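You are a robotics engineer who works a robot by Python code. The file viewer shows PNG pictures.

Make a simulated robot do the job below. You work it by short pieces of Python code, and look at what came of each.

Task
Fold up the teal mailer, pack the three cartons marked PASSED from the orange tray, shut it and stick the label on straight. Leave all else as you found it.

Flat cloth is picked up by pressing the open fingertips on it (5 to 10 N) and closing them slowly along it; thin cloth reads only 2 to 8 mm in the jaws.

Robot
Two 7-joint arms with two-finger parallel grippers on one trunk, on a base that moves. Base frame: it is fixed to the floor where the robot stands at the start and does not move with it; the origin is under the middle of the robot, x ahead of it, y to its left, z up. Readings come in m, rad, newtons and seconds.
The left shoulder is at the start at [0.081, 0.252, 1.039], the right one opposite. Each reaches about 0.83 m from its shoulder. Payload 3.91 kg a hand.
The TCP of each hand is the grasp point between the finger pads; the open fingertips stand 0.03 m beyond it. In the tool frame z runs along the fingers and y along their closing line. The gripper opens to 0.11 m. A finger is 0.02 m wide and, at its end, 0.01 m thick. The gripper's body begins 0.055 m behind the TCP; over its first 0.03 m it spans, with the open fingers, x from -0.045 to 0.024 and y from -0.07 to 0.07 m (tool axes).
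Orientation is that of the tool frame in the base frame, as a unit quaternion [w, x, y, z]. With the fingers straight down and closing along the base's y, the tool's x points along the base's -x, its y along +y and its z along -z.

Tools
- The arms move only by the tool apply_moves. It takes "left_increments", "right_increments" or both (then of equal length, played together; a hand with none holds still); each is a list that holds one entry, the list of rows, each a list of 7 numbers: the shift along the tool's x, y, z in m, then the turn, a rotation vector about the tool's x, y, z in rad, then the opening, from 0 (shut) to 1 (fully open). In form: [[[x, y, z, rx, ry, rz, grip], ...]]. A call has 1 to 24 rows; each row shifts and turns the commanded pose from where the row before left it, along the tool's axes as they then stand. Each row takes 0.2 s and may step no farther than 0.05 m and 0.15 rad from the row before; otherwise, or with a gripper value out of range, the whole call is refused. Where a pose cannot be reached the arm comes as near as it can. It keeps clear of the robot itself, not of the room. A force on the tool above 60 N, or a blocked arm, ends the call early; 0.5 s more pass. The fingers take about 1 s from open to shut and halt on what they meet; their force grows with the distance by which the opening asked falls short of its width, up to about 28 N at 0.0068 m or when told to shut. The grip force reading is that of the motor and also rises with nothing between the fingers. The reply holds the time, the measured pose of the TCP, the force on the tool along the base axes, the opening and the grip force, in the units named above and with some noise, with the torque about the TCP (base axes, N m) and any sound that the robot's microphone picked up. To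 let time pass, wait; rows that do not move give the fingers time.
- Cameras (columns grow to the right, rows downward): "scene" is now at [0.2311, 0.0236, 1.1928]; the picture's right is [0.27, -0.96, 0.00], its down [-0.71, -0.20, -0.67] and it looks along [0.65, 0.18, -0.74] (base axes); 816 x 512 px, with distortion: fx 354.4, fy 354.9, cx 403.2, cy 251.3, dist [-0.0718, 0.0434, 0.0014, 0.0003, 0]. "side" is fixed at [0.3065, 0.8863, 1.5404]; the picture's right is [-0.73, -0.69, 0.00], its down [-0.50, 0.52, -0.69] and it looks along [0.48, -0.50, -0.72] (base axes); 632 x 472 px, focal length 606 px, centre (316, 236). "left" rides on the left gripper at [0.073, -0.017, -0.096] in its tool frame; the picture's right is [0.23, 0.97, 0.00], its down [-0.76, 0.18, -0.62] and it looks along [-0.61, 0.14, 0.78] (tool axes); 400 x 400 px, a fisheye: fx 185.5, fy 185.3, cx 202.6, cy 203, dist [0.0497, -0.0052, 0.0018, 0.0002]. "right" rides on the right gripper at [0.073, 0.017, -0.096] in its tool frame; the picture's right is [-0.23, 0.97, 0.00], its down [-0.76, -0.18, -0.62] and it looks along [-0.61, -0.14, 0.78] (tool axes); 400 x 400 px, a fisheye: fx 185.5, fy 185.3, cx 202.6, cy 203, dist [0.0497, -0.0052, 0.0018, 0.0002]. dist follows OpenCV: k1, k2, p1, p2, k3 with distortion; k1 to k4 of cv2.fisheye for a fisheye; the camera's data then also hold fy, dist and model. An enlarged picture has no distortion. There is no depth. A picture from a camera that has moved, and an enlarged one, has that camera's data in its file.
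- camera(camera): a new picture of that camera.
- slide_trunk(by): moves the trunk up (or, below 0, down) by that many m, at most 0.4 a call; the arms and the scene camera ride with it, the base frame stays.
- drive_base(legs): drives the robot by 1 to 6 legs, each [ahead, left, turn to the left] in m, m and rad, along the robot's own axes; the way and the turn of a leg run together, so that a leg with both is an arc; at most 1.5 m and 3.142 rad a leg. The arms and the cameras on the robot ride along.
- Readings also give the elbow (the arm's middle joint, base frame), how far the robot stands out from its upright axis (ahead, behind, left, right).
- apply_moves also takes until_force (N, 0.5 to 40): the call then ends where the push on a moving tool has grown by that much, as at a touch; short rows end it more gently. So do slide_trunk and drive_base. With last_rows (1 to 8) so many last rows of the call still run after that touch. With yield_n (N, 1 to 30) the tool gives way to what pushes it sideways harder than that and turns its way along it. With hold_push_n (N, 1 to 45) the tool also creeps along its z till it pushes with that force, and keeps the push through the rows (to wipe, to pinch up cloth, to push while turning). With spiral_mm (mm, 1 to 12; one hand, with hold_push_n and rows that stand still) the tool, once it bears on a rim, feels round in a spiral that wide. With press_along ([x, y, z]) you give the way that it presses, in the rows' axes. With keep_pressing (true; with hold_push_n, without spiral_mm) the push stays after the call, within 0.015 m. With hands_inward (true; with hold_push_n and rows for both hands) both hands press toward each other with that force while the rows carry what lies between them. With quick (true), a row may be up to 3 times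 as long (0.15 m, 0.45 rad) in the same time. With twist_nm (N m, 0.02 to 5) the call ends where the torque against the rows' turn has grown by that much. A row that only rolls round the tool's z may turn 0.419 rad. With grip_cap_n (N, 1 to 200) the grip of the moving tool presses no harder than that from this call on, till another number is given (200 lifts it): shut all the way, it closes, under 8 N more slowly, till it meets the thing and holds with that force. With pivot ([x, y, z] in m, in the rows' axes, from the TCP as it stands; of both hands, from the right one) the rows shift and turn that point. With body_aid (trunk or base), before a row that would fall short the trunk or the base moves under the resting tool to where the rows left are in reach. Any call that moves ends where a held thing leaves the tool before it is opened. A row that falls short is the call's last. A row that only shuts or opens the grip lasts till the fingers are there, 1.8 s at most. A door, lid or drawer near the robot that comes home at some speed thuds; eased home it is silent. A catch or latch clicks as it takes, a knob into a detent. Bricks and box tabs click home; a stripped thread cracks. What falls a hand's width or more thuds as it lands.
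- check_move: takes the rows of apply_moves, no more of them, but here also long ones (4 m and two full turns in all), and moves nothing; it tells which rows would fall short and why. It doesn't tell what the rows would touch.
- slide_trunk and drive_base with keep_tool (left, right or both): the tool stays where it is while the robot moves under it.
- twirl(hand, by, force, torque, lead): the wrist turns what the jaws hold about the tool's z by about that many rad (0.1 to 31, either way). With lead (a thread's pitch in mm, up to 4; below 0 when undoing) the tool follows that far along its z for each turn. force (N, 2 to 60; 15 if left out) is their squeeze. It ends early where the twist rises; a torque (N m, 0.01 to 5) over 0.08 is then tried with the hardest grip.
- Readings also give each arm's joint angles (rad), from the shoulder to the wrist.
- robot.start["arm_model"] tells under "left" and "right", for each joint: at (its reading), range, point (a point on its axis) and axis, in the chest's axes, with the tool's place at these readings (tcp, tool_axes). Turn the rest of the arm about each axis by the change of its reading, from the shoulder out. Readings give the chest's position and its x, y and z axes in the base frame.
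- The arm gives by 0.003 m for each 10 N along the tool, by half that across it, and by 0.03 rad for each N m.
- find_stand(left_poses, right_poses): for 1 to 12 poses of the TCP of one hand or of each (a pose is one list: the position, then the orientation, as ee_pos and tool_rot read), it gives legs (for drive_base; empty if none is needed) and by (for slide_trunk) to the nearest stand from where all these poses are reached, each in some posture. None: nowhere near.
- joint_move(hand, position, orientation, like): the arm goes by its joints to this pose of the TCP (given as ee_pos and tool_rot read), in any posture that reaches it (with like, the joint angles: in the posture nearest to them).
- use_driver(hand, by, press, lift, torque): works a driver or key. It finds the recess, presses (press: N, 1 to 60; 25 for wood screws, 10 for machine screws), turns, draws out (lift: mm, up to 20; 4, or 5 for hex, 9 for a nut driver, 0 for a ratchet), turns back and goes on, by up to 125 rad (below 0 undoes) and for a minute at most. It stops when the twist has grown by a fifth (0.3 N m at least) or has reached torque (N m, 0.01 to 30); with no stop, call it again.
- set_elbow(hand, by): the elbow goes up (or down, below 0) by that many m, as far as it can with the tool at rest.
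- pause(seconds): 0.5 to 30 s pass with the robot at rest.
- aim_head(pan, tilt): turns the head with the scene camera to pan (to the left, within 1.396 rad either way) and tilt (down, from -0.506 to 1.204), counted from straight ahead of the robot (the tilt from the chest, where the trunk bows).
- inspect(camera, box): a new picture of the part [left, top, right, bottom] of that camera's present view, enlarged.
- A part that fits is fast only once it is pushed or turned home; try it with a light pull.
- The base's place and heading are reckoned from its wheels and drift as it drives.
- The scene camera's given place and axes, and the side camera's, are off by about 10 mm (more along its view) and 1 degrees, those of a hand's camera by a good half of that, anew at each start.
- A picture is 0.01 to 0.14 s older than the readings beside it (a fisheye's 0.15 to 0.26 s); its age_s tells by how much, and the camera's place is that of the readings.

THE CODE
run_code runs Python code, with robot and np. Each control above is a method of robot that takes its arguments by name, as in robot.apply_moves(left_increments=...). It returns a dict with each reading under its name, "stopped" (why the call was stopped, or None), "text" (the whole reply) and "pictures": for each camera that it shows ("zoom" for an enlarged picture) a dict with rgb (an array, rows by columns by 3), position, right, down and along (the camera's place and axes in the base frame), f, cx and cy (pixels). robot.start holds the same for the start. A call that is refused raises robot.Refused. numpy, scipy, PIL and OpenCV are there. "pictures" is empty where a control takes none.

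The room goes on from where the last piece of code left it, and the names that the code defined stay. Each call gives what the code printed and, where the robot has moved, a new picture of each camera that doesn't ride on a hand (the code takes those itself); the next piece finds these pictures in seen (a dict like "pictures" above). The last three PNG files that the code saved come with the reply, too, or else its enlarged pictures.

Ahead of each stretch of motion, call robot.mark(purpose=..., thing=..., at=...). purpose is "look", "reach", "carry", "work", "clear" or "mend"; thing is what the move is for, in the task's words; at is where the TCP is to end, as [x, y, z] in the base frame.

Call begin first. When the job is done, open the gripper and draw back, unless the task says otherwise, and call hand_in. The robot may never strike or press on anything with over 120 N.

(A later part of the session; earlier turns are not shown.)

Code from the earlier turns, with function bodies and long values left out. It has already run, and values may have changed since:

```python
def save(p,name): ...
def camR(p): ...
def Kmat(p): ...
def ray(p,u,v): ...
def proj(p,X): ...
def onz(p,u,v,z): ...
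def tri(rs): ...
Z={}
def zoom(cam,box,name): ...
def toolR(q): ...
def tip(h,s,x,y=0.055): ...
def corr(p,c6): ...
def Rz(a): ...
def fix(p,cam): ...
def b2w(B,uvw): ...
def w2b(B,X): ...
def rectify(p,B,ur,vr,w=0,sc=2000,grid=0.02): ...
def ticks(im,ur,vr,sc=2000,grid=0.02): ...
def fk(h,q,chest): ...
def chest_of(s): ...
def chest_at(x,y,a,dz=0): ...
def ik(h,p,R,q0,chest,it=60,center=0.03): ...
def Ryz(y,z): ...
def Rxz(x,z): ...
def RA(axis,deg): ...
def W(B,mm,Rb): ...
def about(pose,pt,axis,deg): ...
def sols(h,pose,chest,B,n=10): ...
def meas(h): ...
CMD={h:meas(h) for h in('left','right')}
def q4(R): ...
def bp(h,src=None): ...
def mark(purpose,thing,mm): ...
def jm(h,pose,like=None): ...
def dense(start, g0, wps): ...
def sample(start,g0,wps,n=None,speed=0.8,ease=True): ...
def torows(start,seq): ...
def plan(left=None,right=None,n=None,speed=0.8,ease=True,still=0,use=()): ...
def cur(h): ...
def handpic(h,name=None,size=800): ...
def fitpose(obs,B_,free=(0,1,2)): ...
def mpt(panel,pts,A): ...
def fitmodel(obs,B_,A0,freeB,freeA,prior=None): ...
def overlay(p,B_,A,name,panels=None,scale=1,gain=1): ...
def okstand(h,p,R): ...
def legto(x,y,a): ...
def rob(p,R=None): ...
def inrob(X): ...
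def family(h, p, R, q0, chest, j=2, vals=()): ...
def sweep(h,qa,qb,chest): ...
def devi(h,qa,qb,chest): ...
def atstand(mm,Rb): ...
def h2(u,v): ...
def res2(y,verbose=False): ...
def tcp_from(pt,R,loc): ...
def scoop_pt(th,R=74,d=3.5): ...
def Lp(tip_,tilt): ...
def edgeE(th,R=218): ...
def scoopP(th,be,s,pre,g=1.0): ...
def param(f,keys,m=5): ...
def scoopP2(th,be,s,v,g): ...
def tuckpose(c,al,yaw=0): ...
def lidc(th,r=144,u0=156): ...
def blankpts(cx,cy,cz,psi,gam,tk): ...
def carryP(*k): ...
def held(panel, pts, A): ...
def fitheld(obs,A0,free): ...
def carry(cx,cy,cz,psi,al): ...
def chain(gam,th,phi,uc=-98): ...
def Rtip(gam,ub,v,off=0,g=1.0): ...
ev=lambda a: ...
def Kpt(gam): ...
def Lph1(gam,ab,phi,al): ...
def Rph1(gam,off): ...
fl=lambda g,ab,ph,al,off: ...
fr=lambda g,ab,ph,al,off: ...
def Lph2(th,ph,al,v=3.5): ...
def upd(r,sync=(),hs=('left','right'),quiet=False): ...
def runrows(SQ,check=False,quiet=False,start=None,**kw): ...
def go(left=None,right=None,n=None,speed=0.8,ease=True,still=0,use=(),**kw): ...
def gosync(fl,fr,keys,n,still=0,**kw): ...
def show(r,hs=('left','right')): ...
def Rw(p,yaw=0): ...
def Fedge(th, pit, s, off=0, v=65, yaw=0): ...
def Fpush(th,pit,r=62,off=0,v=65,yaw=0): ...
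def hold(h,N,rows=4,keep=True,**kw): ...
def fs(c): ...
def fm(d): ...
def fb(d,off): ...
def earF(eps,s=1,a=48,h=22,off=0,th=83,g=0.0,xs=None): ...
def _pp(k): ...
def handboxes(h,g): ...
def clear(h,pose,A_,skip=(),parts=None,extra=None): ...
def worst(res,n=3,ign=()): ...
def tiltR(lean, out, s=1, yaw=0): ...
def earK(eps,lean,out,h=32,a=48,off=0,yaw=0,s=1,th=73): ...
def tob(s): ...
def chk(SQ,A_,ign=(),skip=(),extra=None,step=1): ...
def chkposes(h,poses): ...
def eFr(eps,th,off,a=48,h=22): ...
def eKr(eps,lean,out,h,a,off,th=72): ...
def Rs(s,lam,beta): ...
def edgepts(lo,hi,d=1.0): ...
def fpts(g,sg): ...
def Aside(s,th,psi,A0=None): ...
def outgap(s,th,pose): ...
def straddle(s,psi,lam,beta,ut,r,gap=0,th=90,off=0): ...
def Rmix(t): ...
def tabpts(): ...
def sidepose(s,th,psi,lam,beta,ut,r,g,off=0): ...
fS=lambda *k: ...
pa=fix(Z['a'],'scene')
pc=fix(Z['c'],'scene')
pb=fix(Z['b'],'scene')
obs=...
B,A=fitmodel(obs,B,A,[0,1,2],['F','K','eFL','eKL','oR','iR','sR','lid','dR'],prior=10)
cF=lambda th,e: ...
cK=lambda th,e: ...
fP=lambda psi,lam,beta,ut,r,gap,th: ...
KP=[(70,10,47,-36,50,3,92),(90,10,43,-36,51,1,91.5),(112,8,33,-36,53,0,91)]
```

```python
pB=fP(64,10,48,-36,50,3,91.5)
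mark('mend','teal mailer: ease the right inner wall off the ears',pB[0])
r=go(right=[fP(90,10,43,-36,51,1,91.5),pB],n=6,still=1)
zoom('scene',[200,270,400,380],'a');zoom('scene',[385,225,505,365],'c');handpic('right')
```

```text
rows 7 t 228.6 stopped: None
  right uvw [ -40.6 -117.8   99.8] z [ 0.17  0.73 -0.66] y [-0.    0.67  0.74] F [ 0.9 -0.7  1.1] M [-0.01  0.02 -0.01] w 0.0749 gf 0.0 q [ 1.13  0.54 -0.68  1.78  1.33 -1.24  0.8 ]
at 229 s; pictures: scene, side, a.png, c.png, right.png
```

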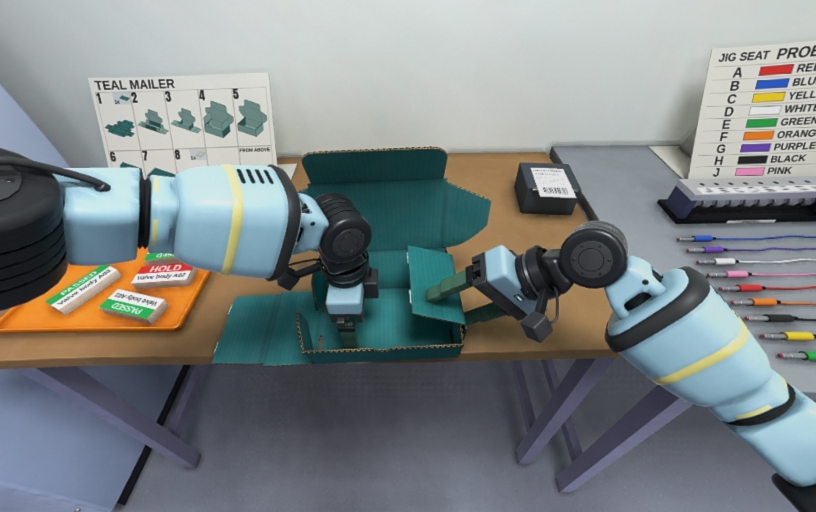

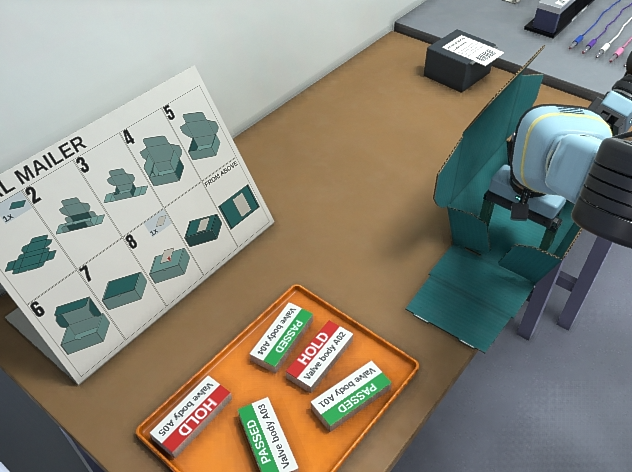

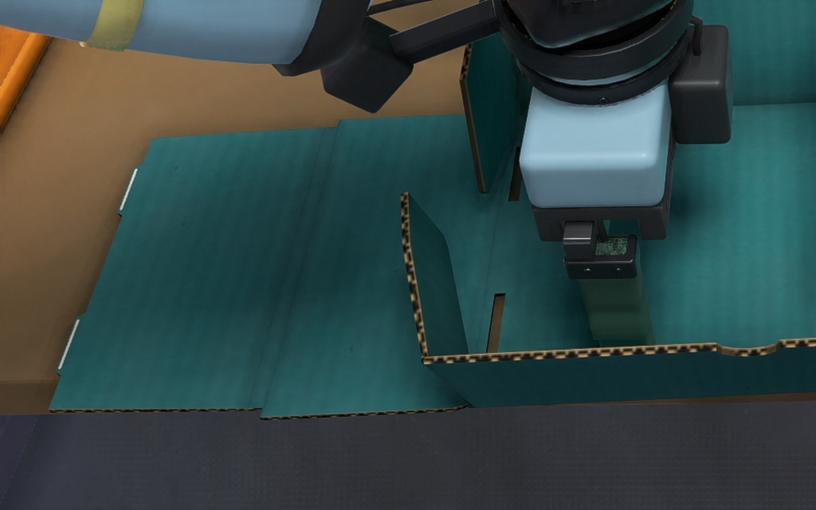

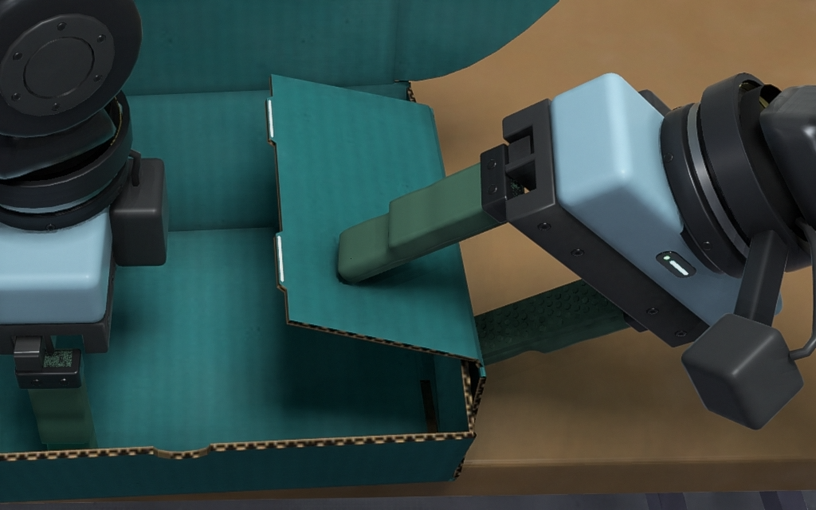

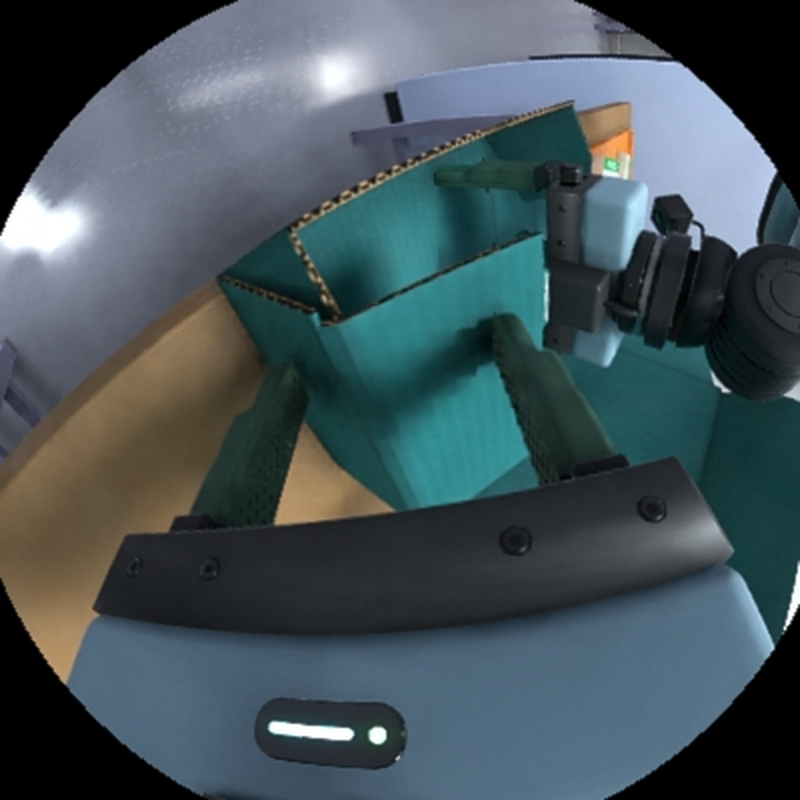

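```python
pa=fix(Z['a'],'scene');pc=fix(Z['c'],'scene')
obs=[(pa,'iL',(-68,282.6),(50,408)),(pa,'iL',(68,282.6),(151,139)),(pa,'oL',(-75,197.5),(261,417)),(pa,'oL',(75,197.5),(339,120)),(pa,'F',(-155,113),(425,360)),(pa,'eFL',(-137.5,182),(405,195)),(pa,'F',(-155,10),(716,347)),
(pa,'eKL',(138,182),(464,75)),(pa,'eKL',(81,182),(482,190)),
(pc,'iR',(69,-282.6,-3),(273,75)),(pc,'iR',(-69,-282.6,-3),(288,322)),(pc,'iR',(70,-204,-3),(428,105)),(pc,'iR',(-70,-204,-3),(478,360)),(pc,'F',(-155,-113),(472,435)),(pc,'K',(156,-113),(407,82))]
B,A=fitmodel(obs,B,A,[0,1,2],['F','K','eFL','eKL','oR','iR','sR'],prior=10)
RV=tiltR(0,0)
Lw=[((-3,53,70),RV,0.9),((-2,62,120),RV,0.96),((0,90,131),RV,1.0),((0,120.5,125),RV,1.0)]
SQ,RW=plan(left=Lw,speed=0.6);chk(SQ,A)
mark('reach','teal mailer: tops of the two left ears',Lw[-1][0])
r=runrows(SQ)
handpic('left');zoom('side',[400,130,600,330],'s');zoom('scene',[240,230,400,370],'a')
```

```text
B [0.5691 0.1024 0.1245 0.782 ] {'F': 71.5, 'K': 72.1, 'eFL': 75.0, 'eKL': 86.5, 'oR': 86.3, 'iR': 28.7, 'sR': 45.1} sd [0.    0.    0.001 0.223 0.247 0.333 0.275 0.381 5.278 5.469] res [[-2, 1], [1, 0], [-2, -1], [-1, 0], [-4, 0], [0, 0], [2, -1], [-1, 0], [1, 0], [-1, -1], [2, 1], [0, 3], [-1, -3], [3, 0], [3, -1]]
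l 0 [-5. 52. 35.] 0.89 [('base/f-', 5), ('base/f+', 5), ('F/f-', 10)]
l 1 [-3. 53. 59.] 0.9 [('F/f-', 19), ('F/f-2', 22), ('K/f+', 25)]
l 2 [-3. 54. 84.] 0.92 [('tuck/wrist', 26), ('F/f-', 26), ('F/f-2', 30)]
l 3 [ -2.  58. 110.] 0.94 [('tuck/wrist', 26), ('F/f-', 34), ('lid/f+2', 34)]
l 4 [ -1.  69. 125.] 0.97 [('tuck/wrist', 25), ('tuck/body', 29), ('lid/f+2', 32)]
l 5 [  0.  94. 131.] 1.0 [('eKL/f+', 18), ('tuck/wrist', 24), ('eFL/f-', 24)]
l 6 [  0. 112. 128.] 1.0 [('eKL/f+', 12), ('eFL/f-', 13), ('tuck/body', 26)]
l 7 [  0. 120. 125.] 1.0 [('eKL/f+', 9), ('eFL/f-', 9), ('tuck/body', 28)]
rows 8 t 231.2 stopped: None
  left uvw [ -0.8 120.4 119.4] z [-0.01  0.   -1.  ] y [ 1.   -0.   -0.01] F [ 0.8  1.4 -0.1] M [ 0.04 -0.    0.01] w 0.1102 gf 0.1 q [ 2.27  0.47 -2.07  1.54  1.82 -1.2  -0.56]
at 231 s; pictures: scene, side, left.png, s.png, a.png
```

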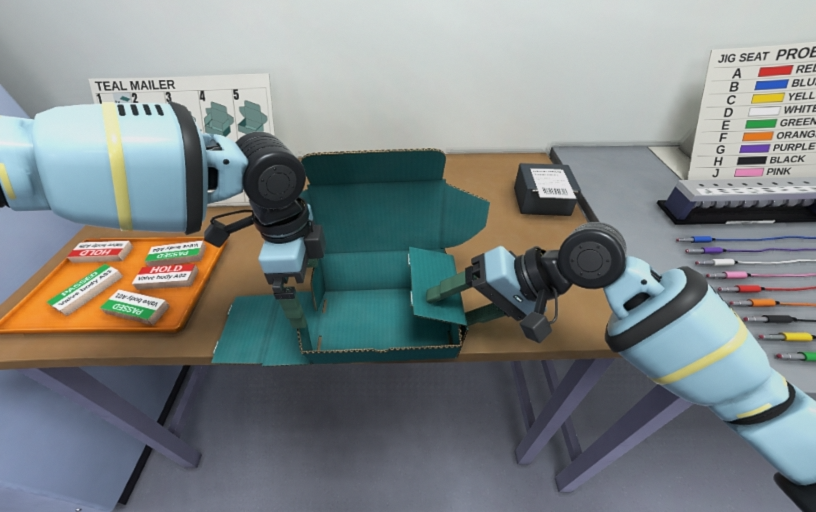

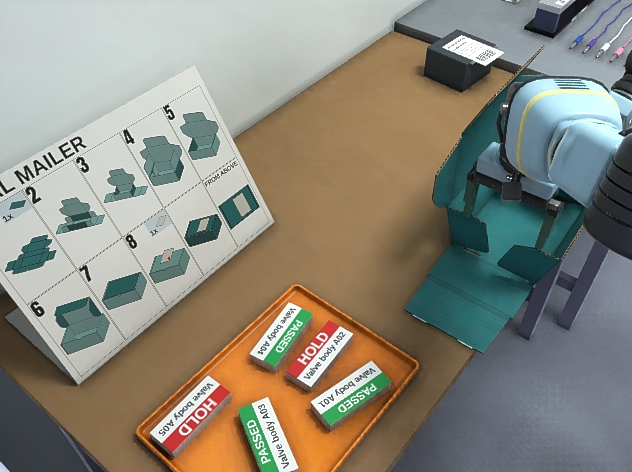

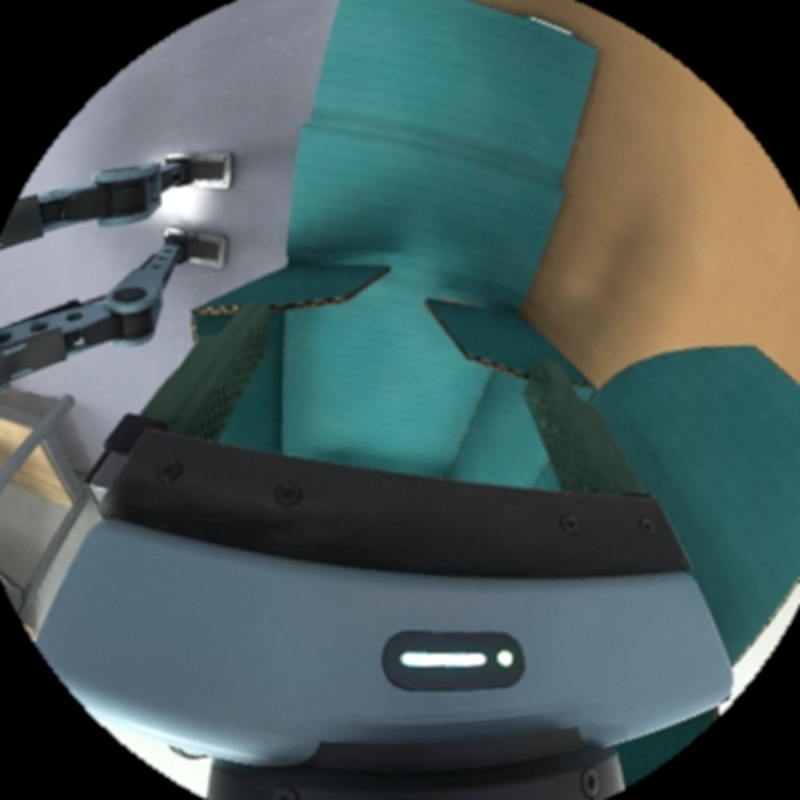

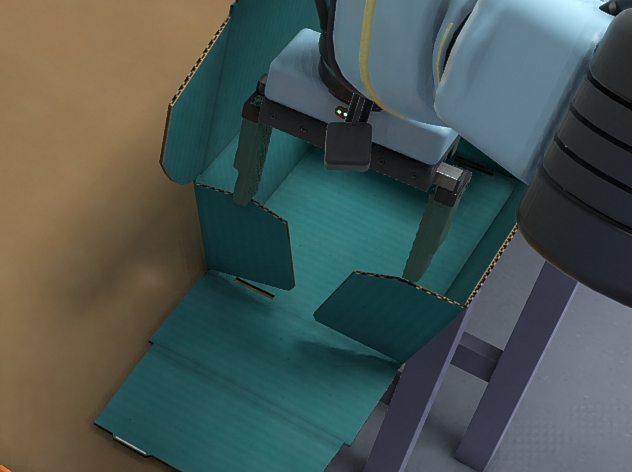

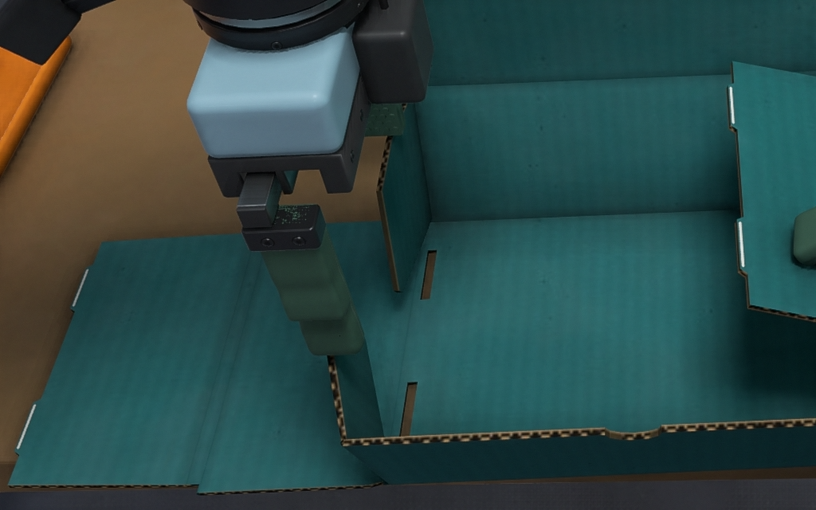

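```python
pa=fix(Z['a'],'scene')
obs=[(pa,'iL',(-68,282.6),(10,483)),(pa,'iL',(68,282.6),(103,242)),(pa,'oL',(-75,197.5),(198,491)),(pa,'oL',(75,197.5),(268,226)),(pa,'F',(-155,113),(344,441)),(pa,'F',(-155,10),(606,432)),(pa,'F',(-155,-10),(662,430)),
(pa,'eKL',(138,182),(380,187)),(pa,'eKL',(81,182),(396,290)),(pa,'base',(39,109.3),(429,274))]
obs=[o for i,o in enumerate(obs) if i!=3]
B2,A2=fitmodel(obs,B,A,[0,1,2],['F','K','eKL'],prior=10)
overlay(pa,B2,A2,'ov');print(B2-B)
pl=fix(Z['left'],'left');overlay(pl,B2,A2,'ov2',scale=2)
```

```text
B [0.5692 0.1038 0.1189 0.782 ] {'F': 71.5, 'K': 72.3, 'eKL': 85.5} sd [0.001 0.    0.002 0.334 0.305 0.325] res [[0, 1], [1, 0], [0, 0], [-2, 1], [2, -1], [-2, -1], [-1, 0], [1, 0], [1, 0]]
[ 0.0001  0.0014 -0.0056  0.    ]
at 231 s; pictures: ov.png, ov2.png
```

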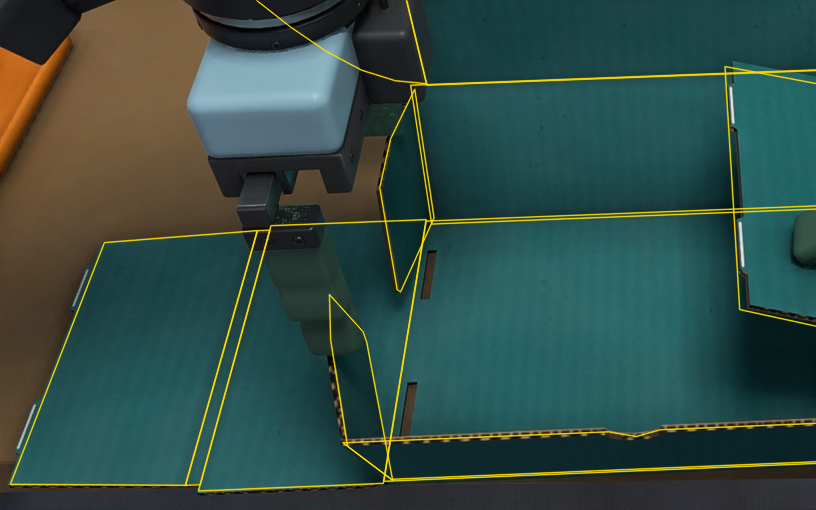

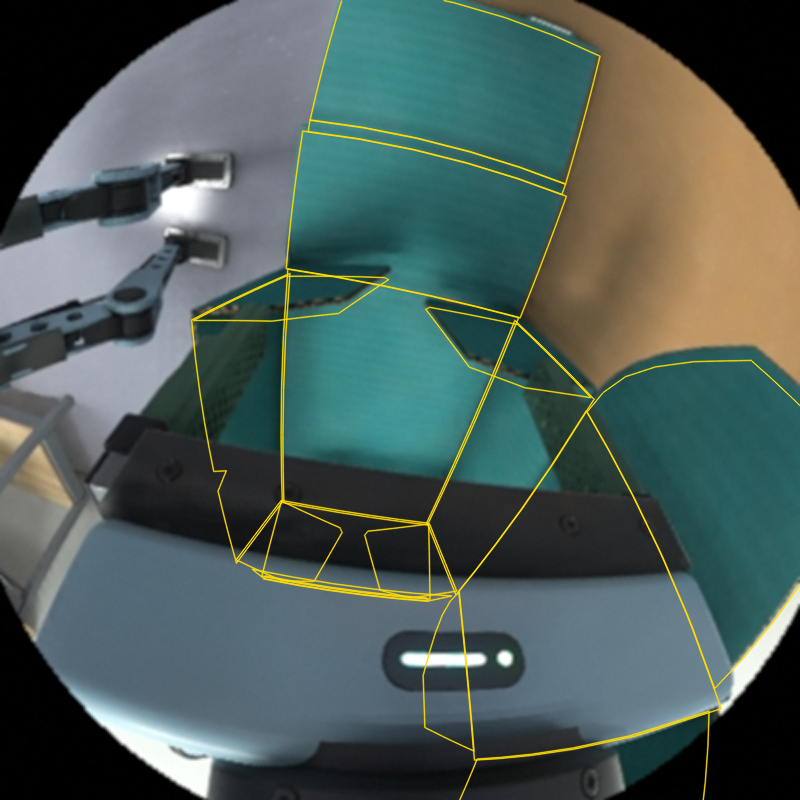

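```python
B,A=B2,A2
def earsC(th,dw=0):
    c=mpt('eFL',[(-150,158,-1.5)],dict(A,F=th,eFL=82))[0];return (np.array([-0.3,121,c[2]+30+dw]),RV,min(1,2*(abs(c[0])-0.5)/110))
Lc=[earsC(71.5,1.5),earsC(72,-0.5)]+[earsC(t,-0.5) for t in(75,78,81,84,87)]+[earsC(89.5,0)]
for p in Lc: print(p[0].round(1),round(p[2]*110,1))
mark('work','teal mailer: press the left ears down to hold the front and back walls upright',Lc[-1][0])
CMD['left']=meas('left')
SQ={'left':[W(B,p[0],p[1])+(p[2],) for p in Lc+[Lc[-1]]*3]}
r=runrows(SQ)
handpic('left');zoom('side',[400,130,600,330],'s');zoom('scene',[270,200,520,370],'a')
```

```text
[ -0.3 121.  116.3] 110
[ -0.3 121.  114.1] 109.2
[ -0.3 121.  113. ] 100.3
[ -0.3 121.  111.7] 91.5
[ -0.3 121.  110.1] 82.8
[ -0.3 121.  108.3] 74.3
[ -0.3 121.  106.3] 66.0
[ -0.3 121.  105. ] 59.2
rows 11 t 233.5 stopped: None
  left uvw [ -1.4 120.8 110.4] z [ 0. -0. -1.] y [1. 0. 0.] F [-3.3  1.8  9.1] M [-0.02 -0.14  0.04] w 0.0586 gf 0.0 q [ 2.26  0.47 -2.07  1.54  1.79 -1.18 -0.56]
at 234 s; pictures: scene, side, left.png, s.png, a.png
```

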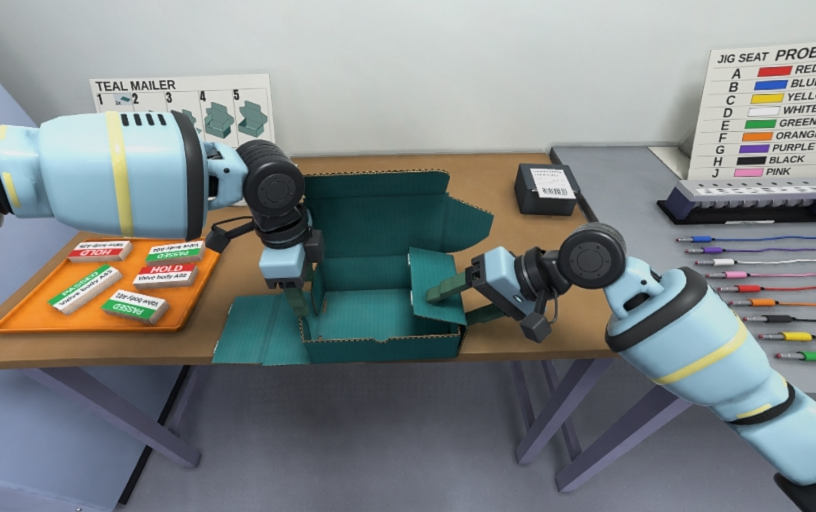

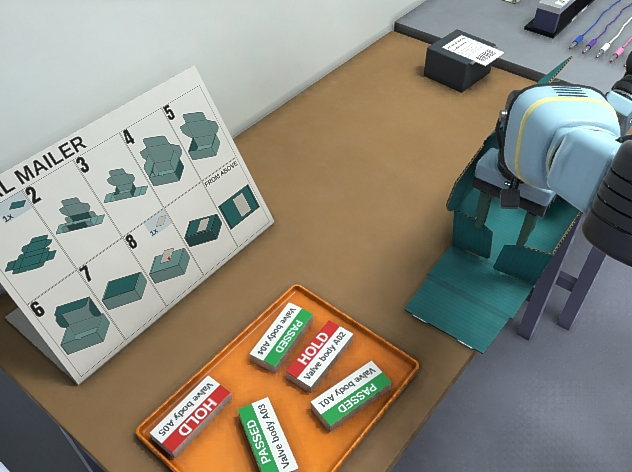

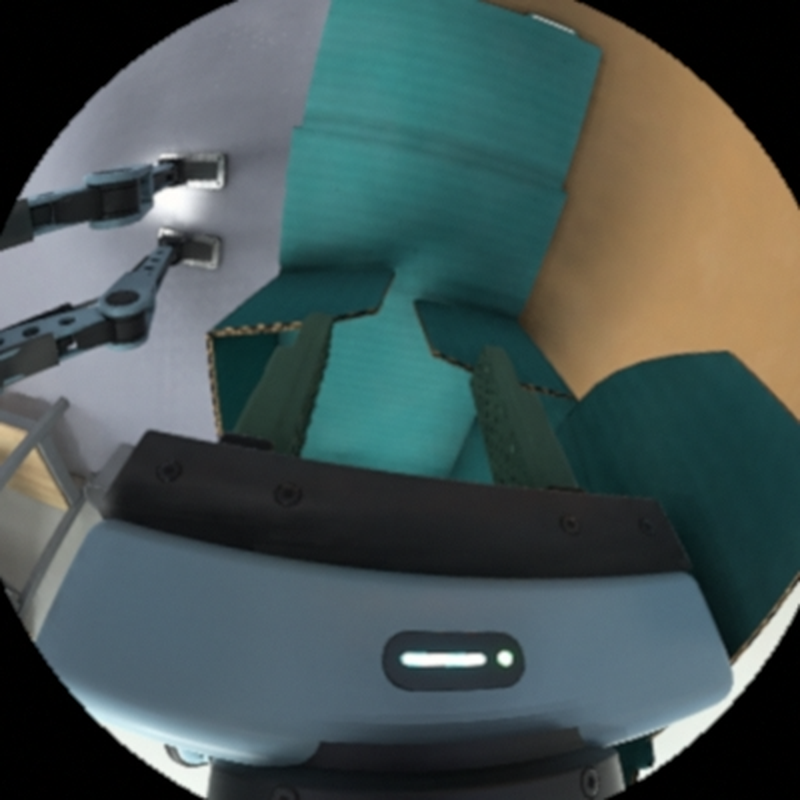

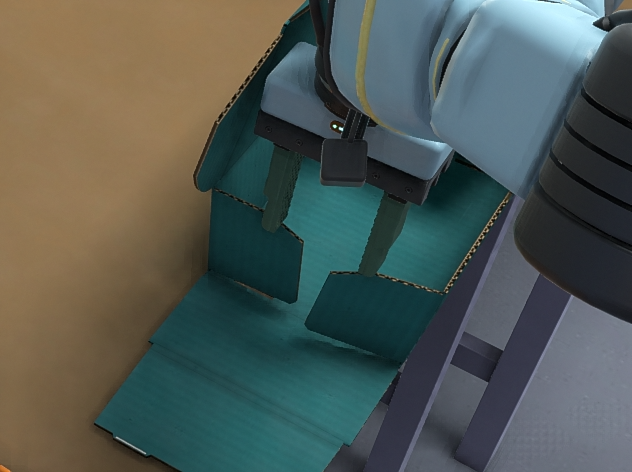

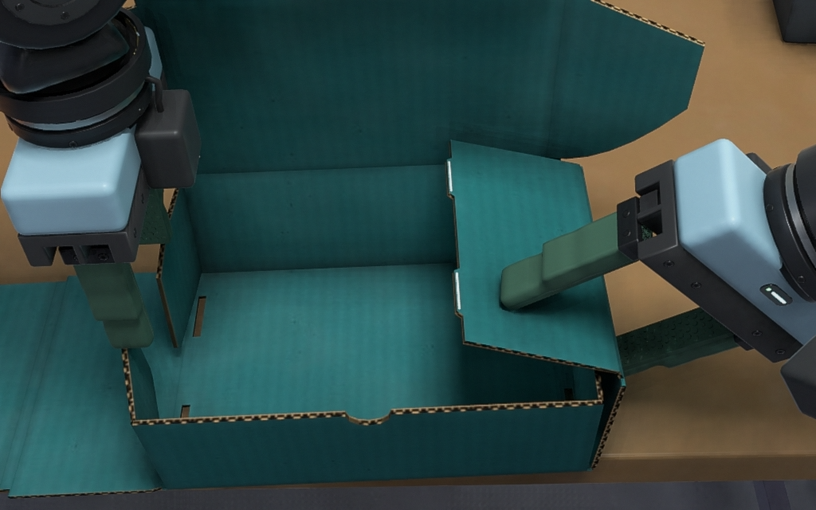

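```python
pa=fix(Z['a'],'scene')
obs=[(pa,'oL',(-75,197.5),(9,494)),(pa,'F',(-155,113),(135,422)),(pa,'F',(-155,10),(345,413)),(pa,'F',(-155,-10),(393,411)),(pa,'F',(-155,-113),(601,402)),
(pa,'eKL',(138,182),(159,277)),(pa,'eKL',(81,182),(174,344)),(pa,'base',(39,109.3),(200,316)),(pa,'dR',(268,-176.5),(704,44)),(pa,'iR',(69,-282.6,-3),(452,141)),(pa,'iR',(-69,-282.6,-3),(464,343)),(pa,'iR',(70,-204,-3),(581,166)),(pa,'iR',(-70,-204,-3),(616,372))]
B2,A2=fitmodel(obs,B,A,[0,1,2],['F','K','eKL','lid','oR','iR','sR'],prior=20)
overlay(pa,B2,A2,'ov');print(B2-B)
```

```text
B [0.5695 0.1043 0.1187 0.782 ] {'F': 82.5, 'K': 83.0, 'eKL': 85.3, 'lid': 14.4, 'oR': 83.4, 'iR': 23.8, 'sR': 53.5} sd [0.    0.    0.002 0.344 0.368 0.382 0.59  0.531 7.996 8.268] res [[0, 0], [-3, -1], [3, 0], [-4, 0], [3, 0], [-1, -2], [1, 2], [0, -1], [2, 0], [-1, -1], [1, 1], [-2, 1], [2, -1]]
[ 0.0003  0.0005 -0.0002  0.    ]
at 234 s; pictures: ov.png
```

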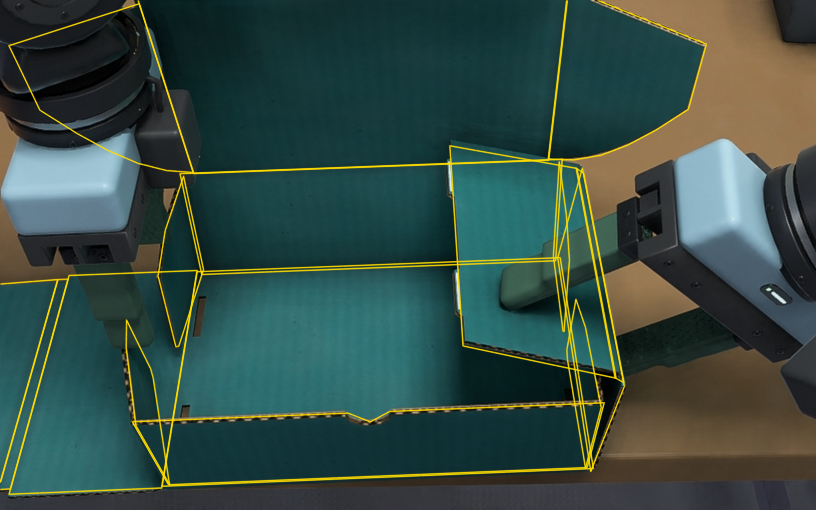

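```python
B,A=B2,A2
pl0=cur('left')[0];print(pl0)
Lc=[(pl0+[0,0,-dw],RV,g/110) for dw,g in[(2.2,54.5),(4,50),(5.6,45.5),(7,41.5)]]
mark('work','teal mailer: press the left ears down to hold the front and back walls upright',Lc[-1][0])
r=runrows({'left':[W(B,p[0],p[1])+(p[2],) for p in Lc+[Lc[-1]]*3]})
handpic('right');zoom('side',[400,130,600,330],'s');zoom('scene',[270,200,520,370],'a')
```

```text
[ -0.6576 120.5654 104.9859]
rows 7 t 235.0 stopped: None
  left uvw [  0.2 120.2 105.8] z [ 0.01 -0.01 -1.  ] y [ 1.   -0.    0.01] F [-0.8 -0.5 12.2] M [-0.03 -0.19 -0.01] w 0.0409 gf 0.0 q [ 2.24  0.47 -2.07  1.54  1.78 -1.17 -0.56]
at 235 s; pictures: scene, side, right.png, s.png, a.png
```

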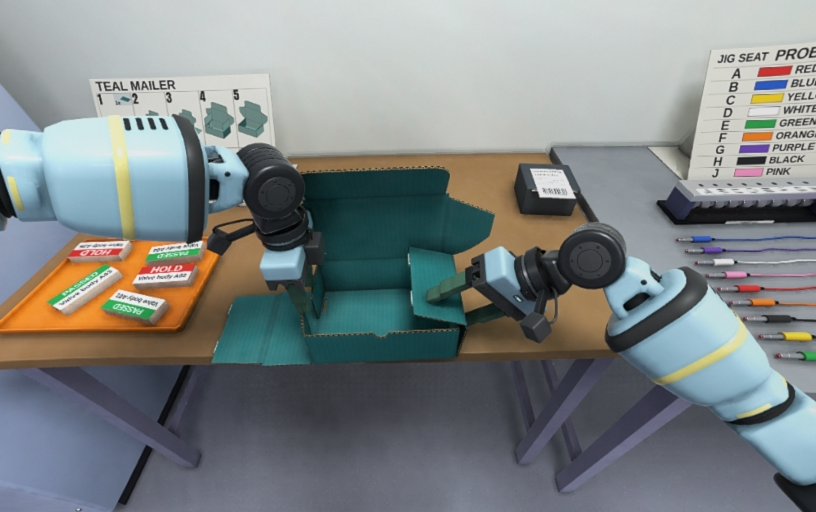

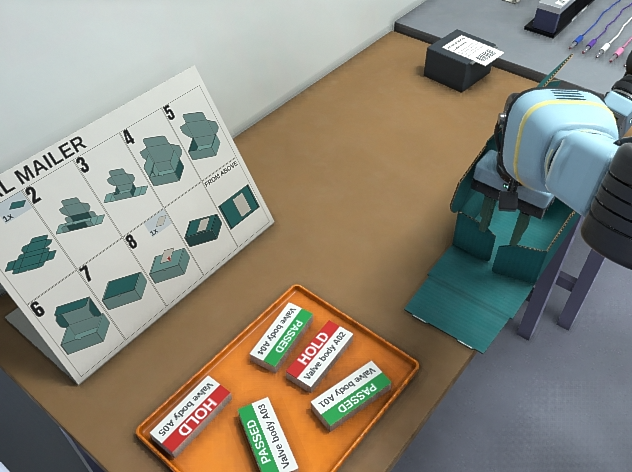

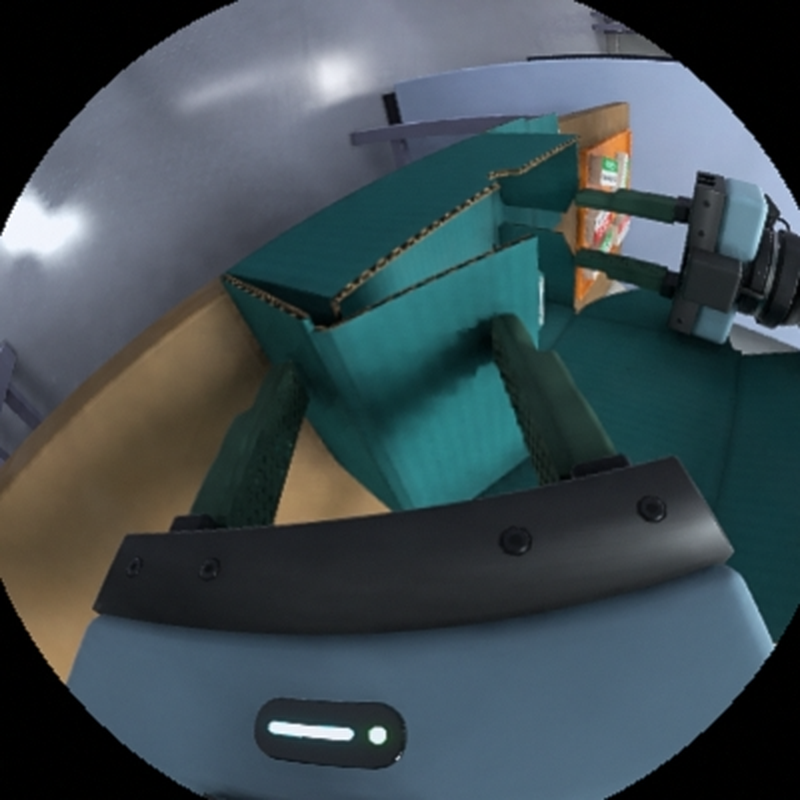

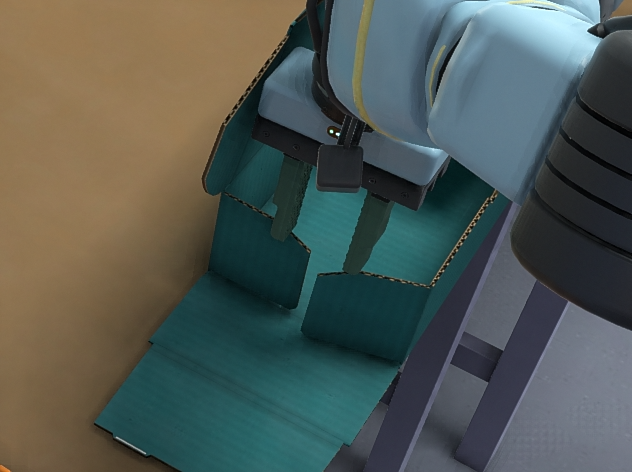

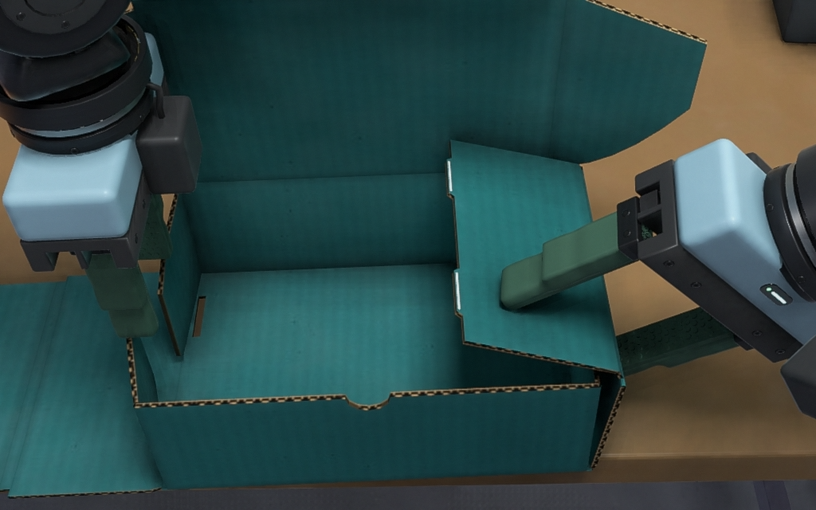

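```python
pa=fix(Z['a'],'scene')
obs=[(pa,'oL',(-75,197.5),(9,494)),(pa,'F',(-155,113),(137,405)),(pa,'F',(-155,10),(346,397)),(pa,'F',(-155,-10),(391,395)),(pa,'F',(-155,-113),(598,385)),
(pa,'eKL',(138,182),(161,294)),(pa,'eKL',(81,182),(179,354)),(pa,'base',(39,109.3),(200,316)),(pa,'dR',(268,-176.5),(706,42)),(pa,'iR',(69,-282.6,-3),(452,141)),(pa,'iR',(-69,-282.6,-3),(464,343)),(pa,'iR',(70,-204,-3),(581,166)),(pa,'iR',(-70,-204,-3),(616,372)),(pa,'K',(156,0),(378,175.5))]
obs=obs[:-1]
B2,A2=fitmodel(obs,B,A,[0,1,2],['F','K','eKL','lid','oR','iR','sR'],prior=20)
overlay(pa,B2,A2,'ov');print(B2-B)
robot.inspect
zoom('scene',[430,290,490,365],'c')
pr=fix(Z['right'],'right');overlay(pr,B2,A2,'ov2',scale=2)
```

```text
B [0.5695 0.1041 0.1179 0.782 ] {'F': 88.9, 'K': 89.0, 'eKL': 86.5, 'lid': 4.8, 'oR': 83.4, 'iR': 24.7, 'sR': 52.5} sd [0.    0.    0.002 0.366 0.377 0.38  0.641 0.539 8.101 8.384] res [[-1, 0], [-3, 0], [1, -1], [-2, -1], [3, 1], [-1, -1], [1, 1], [0, -1], [1, 0], [-1, -1], [1, 1], [-2, 1], [2, -1]]
[-0.     -0.0001 -0.0008  0.    ]
at 235 s; pictures: ov.png, c.png, ov2.png
```

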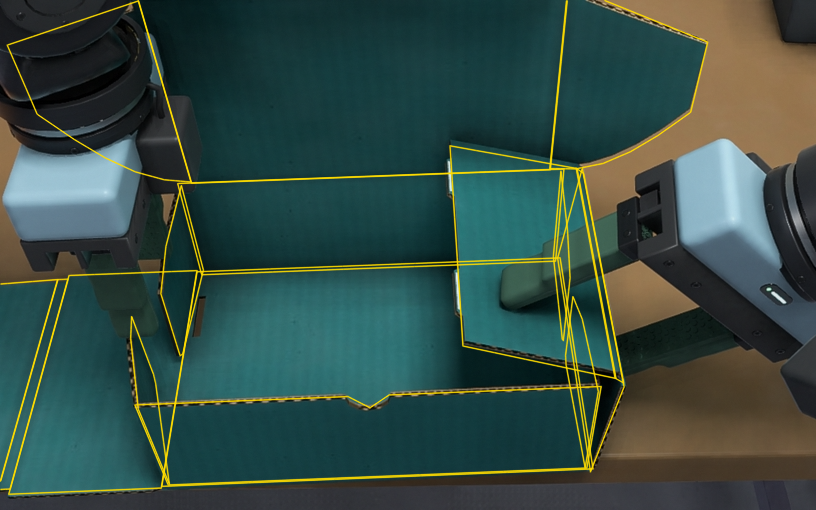

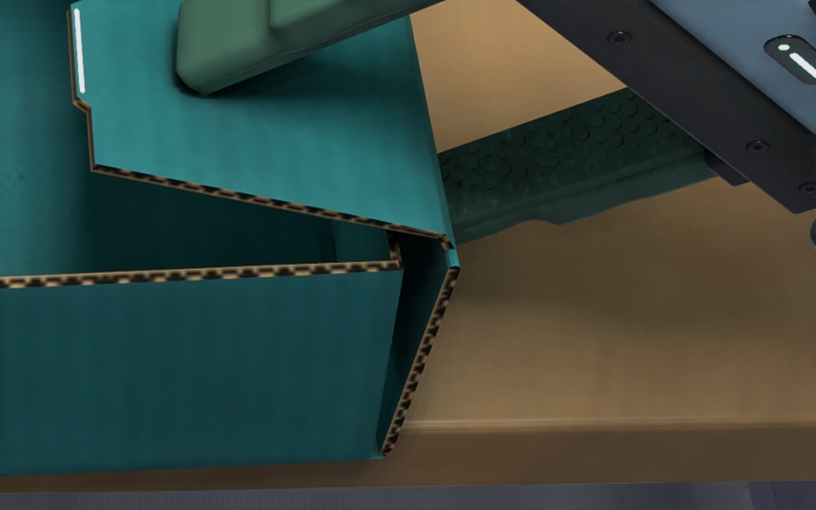

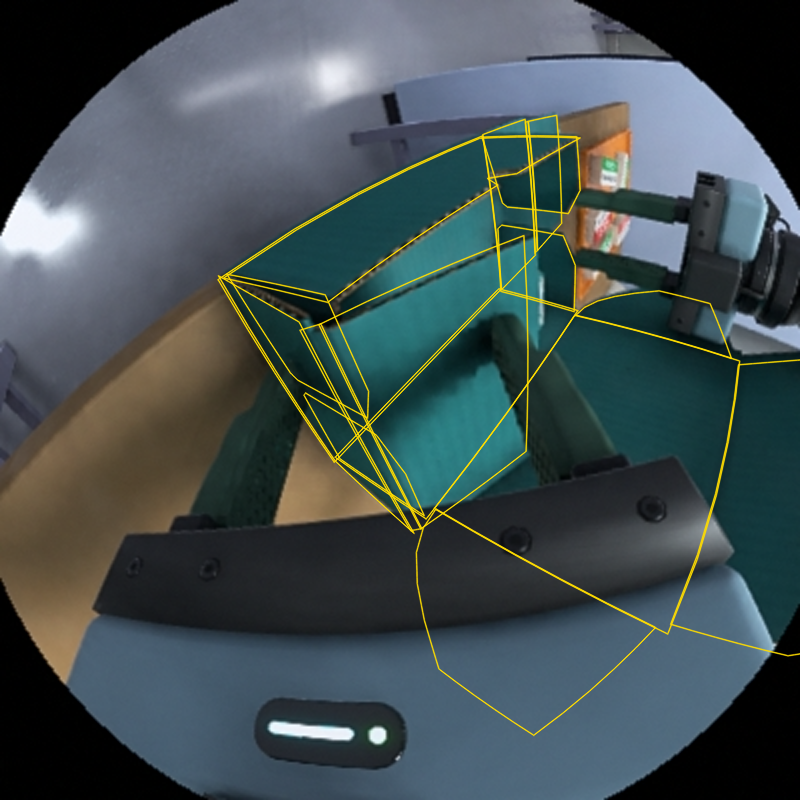

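```python
B,A=B2,A2
fP=lambda psi,lam,beta,ut,r,gap,th,off:straddle(-1,psi,lam,beta,ut,r,gap,th,off)
KP=[(66,10,48,-36,52,2,90,0),(78,10,46,-36,52,0,90,-1),(92,10,42,-36,53,-1,90,-1),(112,8,33,-36,55,-1,90,-1),(133,6,23,-36,57,-1,90,-1),(150,4,14,-36,60,-1,90,-0.5)]
for k in KP: p=fP(*k);print(k,p[0].round(1),round(p[2]*110,1),worst(clear('right',p,Aside(-1,90,k[0])),4,ign=('iR','oR','sR','eFR','eKR')))
print(cur('right')[0],bp('right')[0])
mark('work','teal mailer: fold the right inner wall down over the ears',fP(*KP[-1])[0])
r=go(right=param(fP,KP,3)[1:],n=14,still=1,until_force=9,use=('right',))
print(r['text'][-400:])
zoom('scene',[270,200,520,370],'a');handpic('right')
```

```text
(66, 10, 48, -36, 52, 2, 90, 0) [ -41.2 -117.6   99.5] 75.4 [('F/f-', 29), ('F/f-2', 34), ('F/f+', 39), ('base/f-', 44)]
(78, 10, 46, -36, 52, 0, 90, -1) [ -41.2 -113.4   90. ] 76.8 [('F/f-', 28), ('F/f-2', 32), ('F/f+', 33), ('base/f-', 35)]
(92, 10, 42, -36, 53, -1, 90, -1) [ -41.2 -109.6   81.5] 75.2 [('F/f-', 27), ('base/f-', 28), ('F/f+', 28), ('F/f-2', 31)]
(112, 8, 33, -36, 55, -1, 90, -1) [ -40.2 -105.7   72.4] 66.3 [('base/f-', 24), ('F/f+', 25), ('F/f+2', 25), ('F/f-', 27)]
(133, 6, 23, -36, 57, -1, 90, -1) [ -39.1 -104.7   63.3] 52.0 [('base/f-', 23), ('F/f+2', 24), ('F/f+', 26), ('F/f-', 27)]
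(150, 4, 14, -36, 60, -1, 90, -0.5) [ -38.1 -105.3   56. ] 38.6 [('base/f-', 21), ('oR/clamp-', 22), ('sR/clamp-', 22), ('iR/clamp+', 23)]
[ -41.8874 -119.4414   99.0885] [ -41.6639 -119.5726   98.3   ]
rows 15 t 238.6 stopped: None
  right uvw [ -37.2 -106.4   57. ] z [ 0.08  0.25 -0.97] y [0.   0.97 0.25] F [-0.1  1.5  1.3] M [0.07 0.02 0.01] w 0.0384 gf 0.4 q [ 1.37  0.38 -0.99  1.63  1.04 -1.6   0.98]
 0.977]
right_elbow: [0.3709, -0.3045, 0.9537]
right joints allow a turn about the tool's z of: [2.443, -4.014]
trunk travel left (down, up): [-0.399, 0.116]
robot x, y, heading: [0.0158, 0.0213, 0.084]
stands out: [0.61, 0.291, 0.459, 0.429]
chest position: [0.0611, 0.0232, 1.1473]
chest axes: [[0.8907, 0.0769, -0.448], [-0.0861, 0.9963, 0.0], [0.4464, 0.0386, 0.894]]
head pan, tilt: [0.0, 0.782]
at 239 s; pictures: scene, side, a.png, right.png
```

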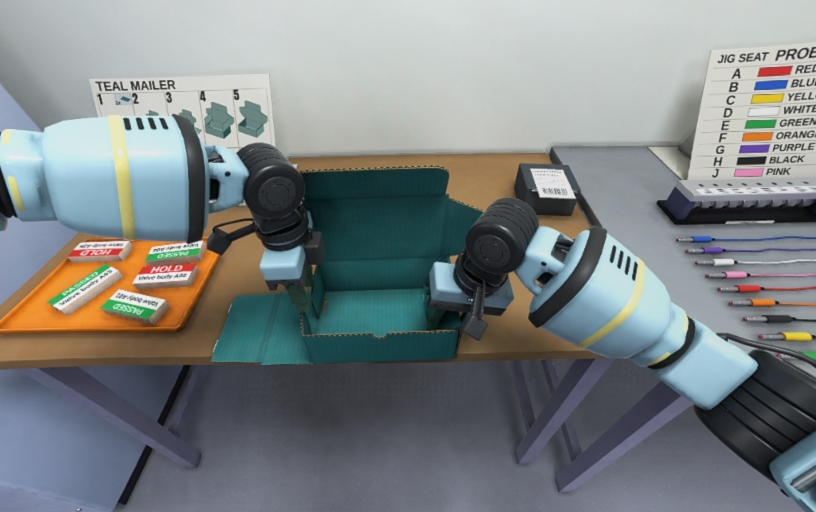

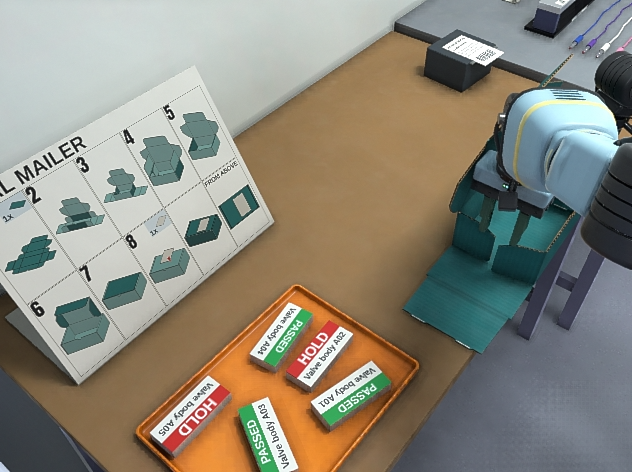

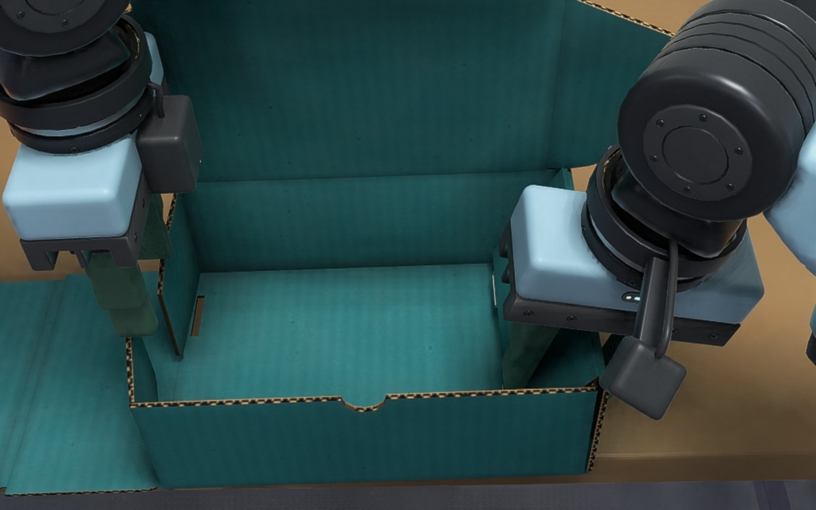

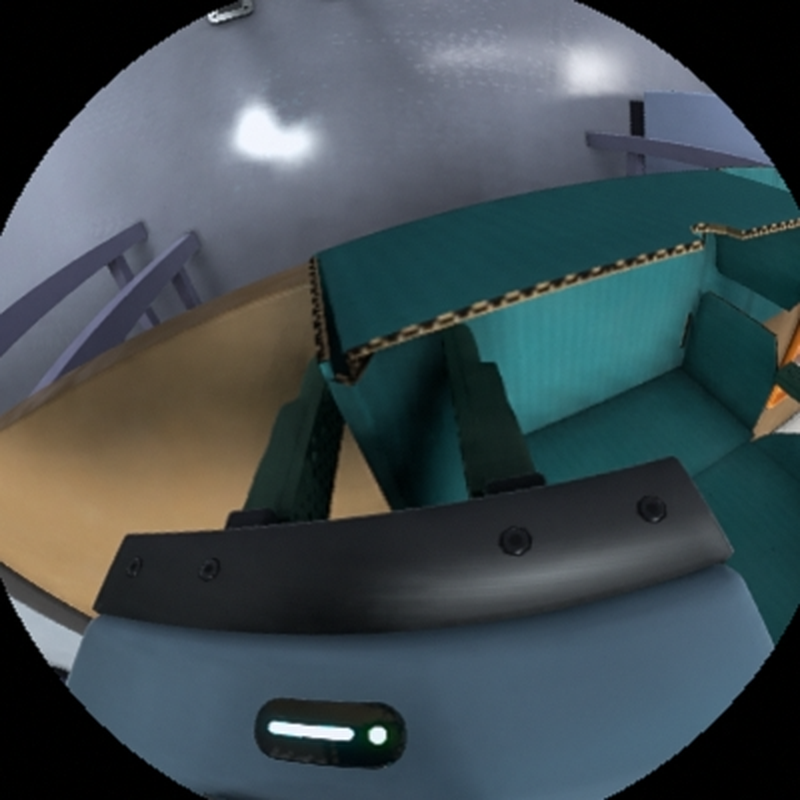

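```python
B[:2]+=(Rz(B[2])@np.array([-0.001,0.002,0]))[:2];B[2]-=0.006
KP=[(150,4,14,-35,60,-1,90,-0.5),(160,3,9,-35,60,-1,90,-0.5),(168,2,5,-35,60,-0.5,90,-0.5),(175,1,2,-35,60,-0.5,90,-0.5),(180,0,0,-35,61,0,90,0)]
P_=[fP(*k) for k in KP]
for p in P_: print(p[0].round(1),round(p[2]*110,1))
print(cur('right')[0])
seq=P_[1:]+[(P_[-1][0],P_[-1][1],0.04)]+[(P_[-1][0],P_[-1][1],0.0)]*3
mark('work','teal mailer: press the right inner wall out until its tabs click',P_[-1][0])
r=runrows({'right':[W(B,p[0],p[1])+(p[2],) for p in seq]},grip_cap_n=24)
print([k for k in r if k not in('pictures','text')]);print(r['text'][:300])
zoom('scene',[400,250,500,370],'a');handpic('right');handpic('left')
```

```text
[ -37.1 -105.3   56. ] 38.6
[ -36.6 -107.2   53.5] 28.8
[ -36.  -109.2   51.9] 21.1
[ -35.5 -111.2   50.7] 13.9
[ -35.  -112.7   49.1] 9.7
[ -36.4484 -107.4907   56.0264]
rows 8 t 241.0 stopped: None
  right uvw [ -35.3 -113.5   50.3] z [ 0. -0. -1.] y [ 0.  1. -0.] F [2.1 0.9 0.1] M [-0.26 -0.06 -0.01] w 0.0085 gf 20.9 q [ 1.46  0.29 -1.1   1.51  0.99 -1.78  1.  ]
['stopped', 't', 'left_ee_pos', 'left_tool_rot', 'left_force', 'left_mean force', 'left_moment', 'left_gripper_width', 'left_finger_force', 'left_joint angles', 'left_elbow', 'right_ee_pos', 'right_tool_rot', 'right_force', 'right_mean force', 'right_moment', 'right_gripper_width', 'right_finger_force', 'right_joint angles', 'right_elbow', "right joints allow a turn about the tool's z of", 'trunk travel left (down, up)', 'robot x, y, heading', 'stands out', 'chest position', 'chest axes', 'head pan, tilt']
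t: 241.0
left_ee_pos: [0.5556, 0.224, 0.8878]
left_tool_rot: [0.004, 0.665, 0.747, 0.0]
left_force: [-1.4, 0.3, 11.9]
left_mean force: [-0.1, 0.42, 11.09]
left_moment: [0.01, -0.08, -0.04]
left_gripper_width: 0.0411
left_finger_force: 0.1
left_joint angles: [2.244, 0.471, -2.072, 1.534, 1.787, -1.17
at 241 s; pictures: scene, side, a.png, right.png, left.png
```

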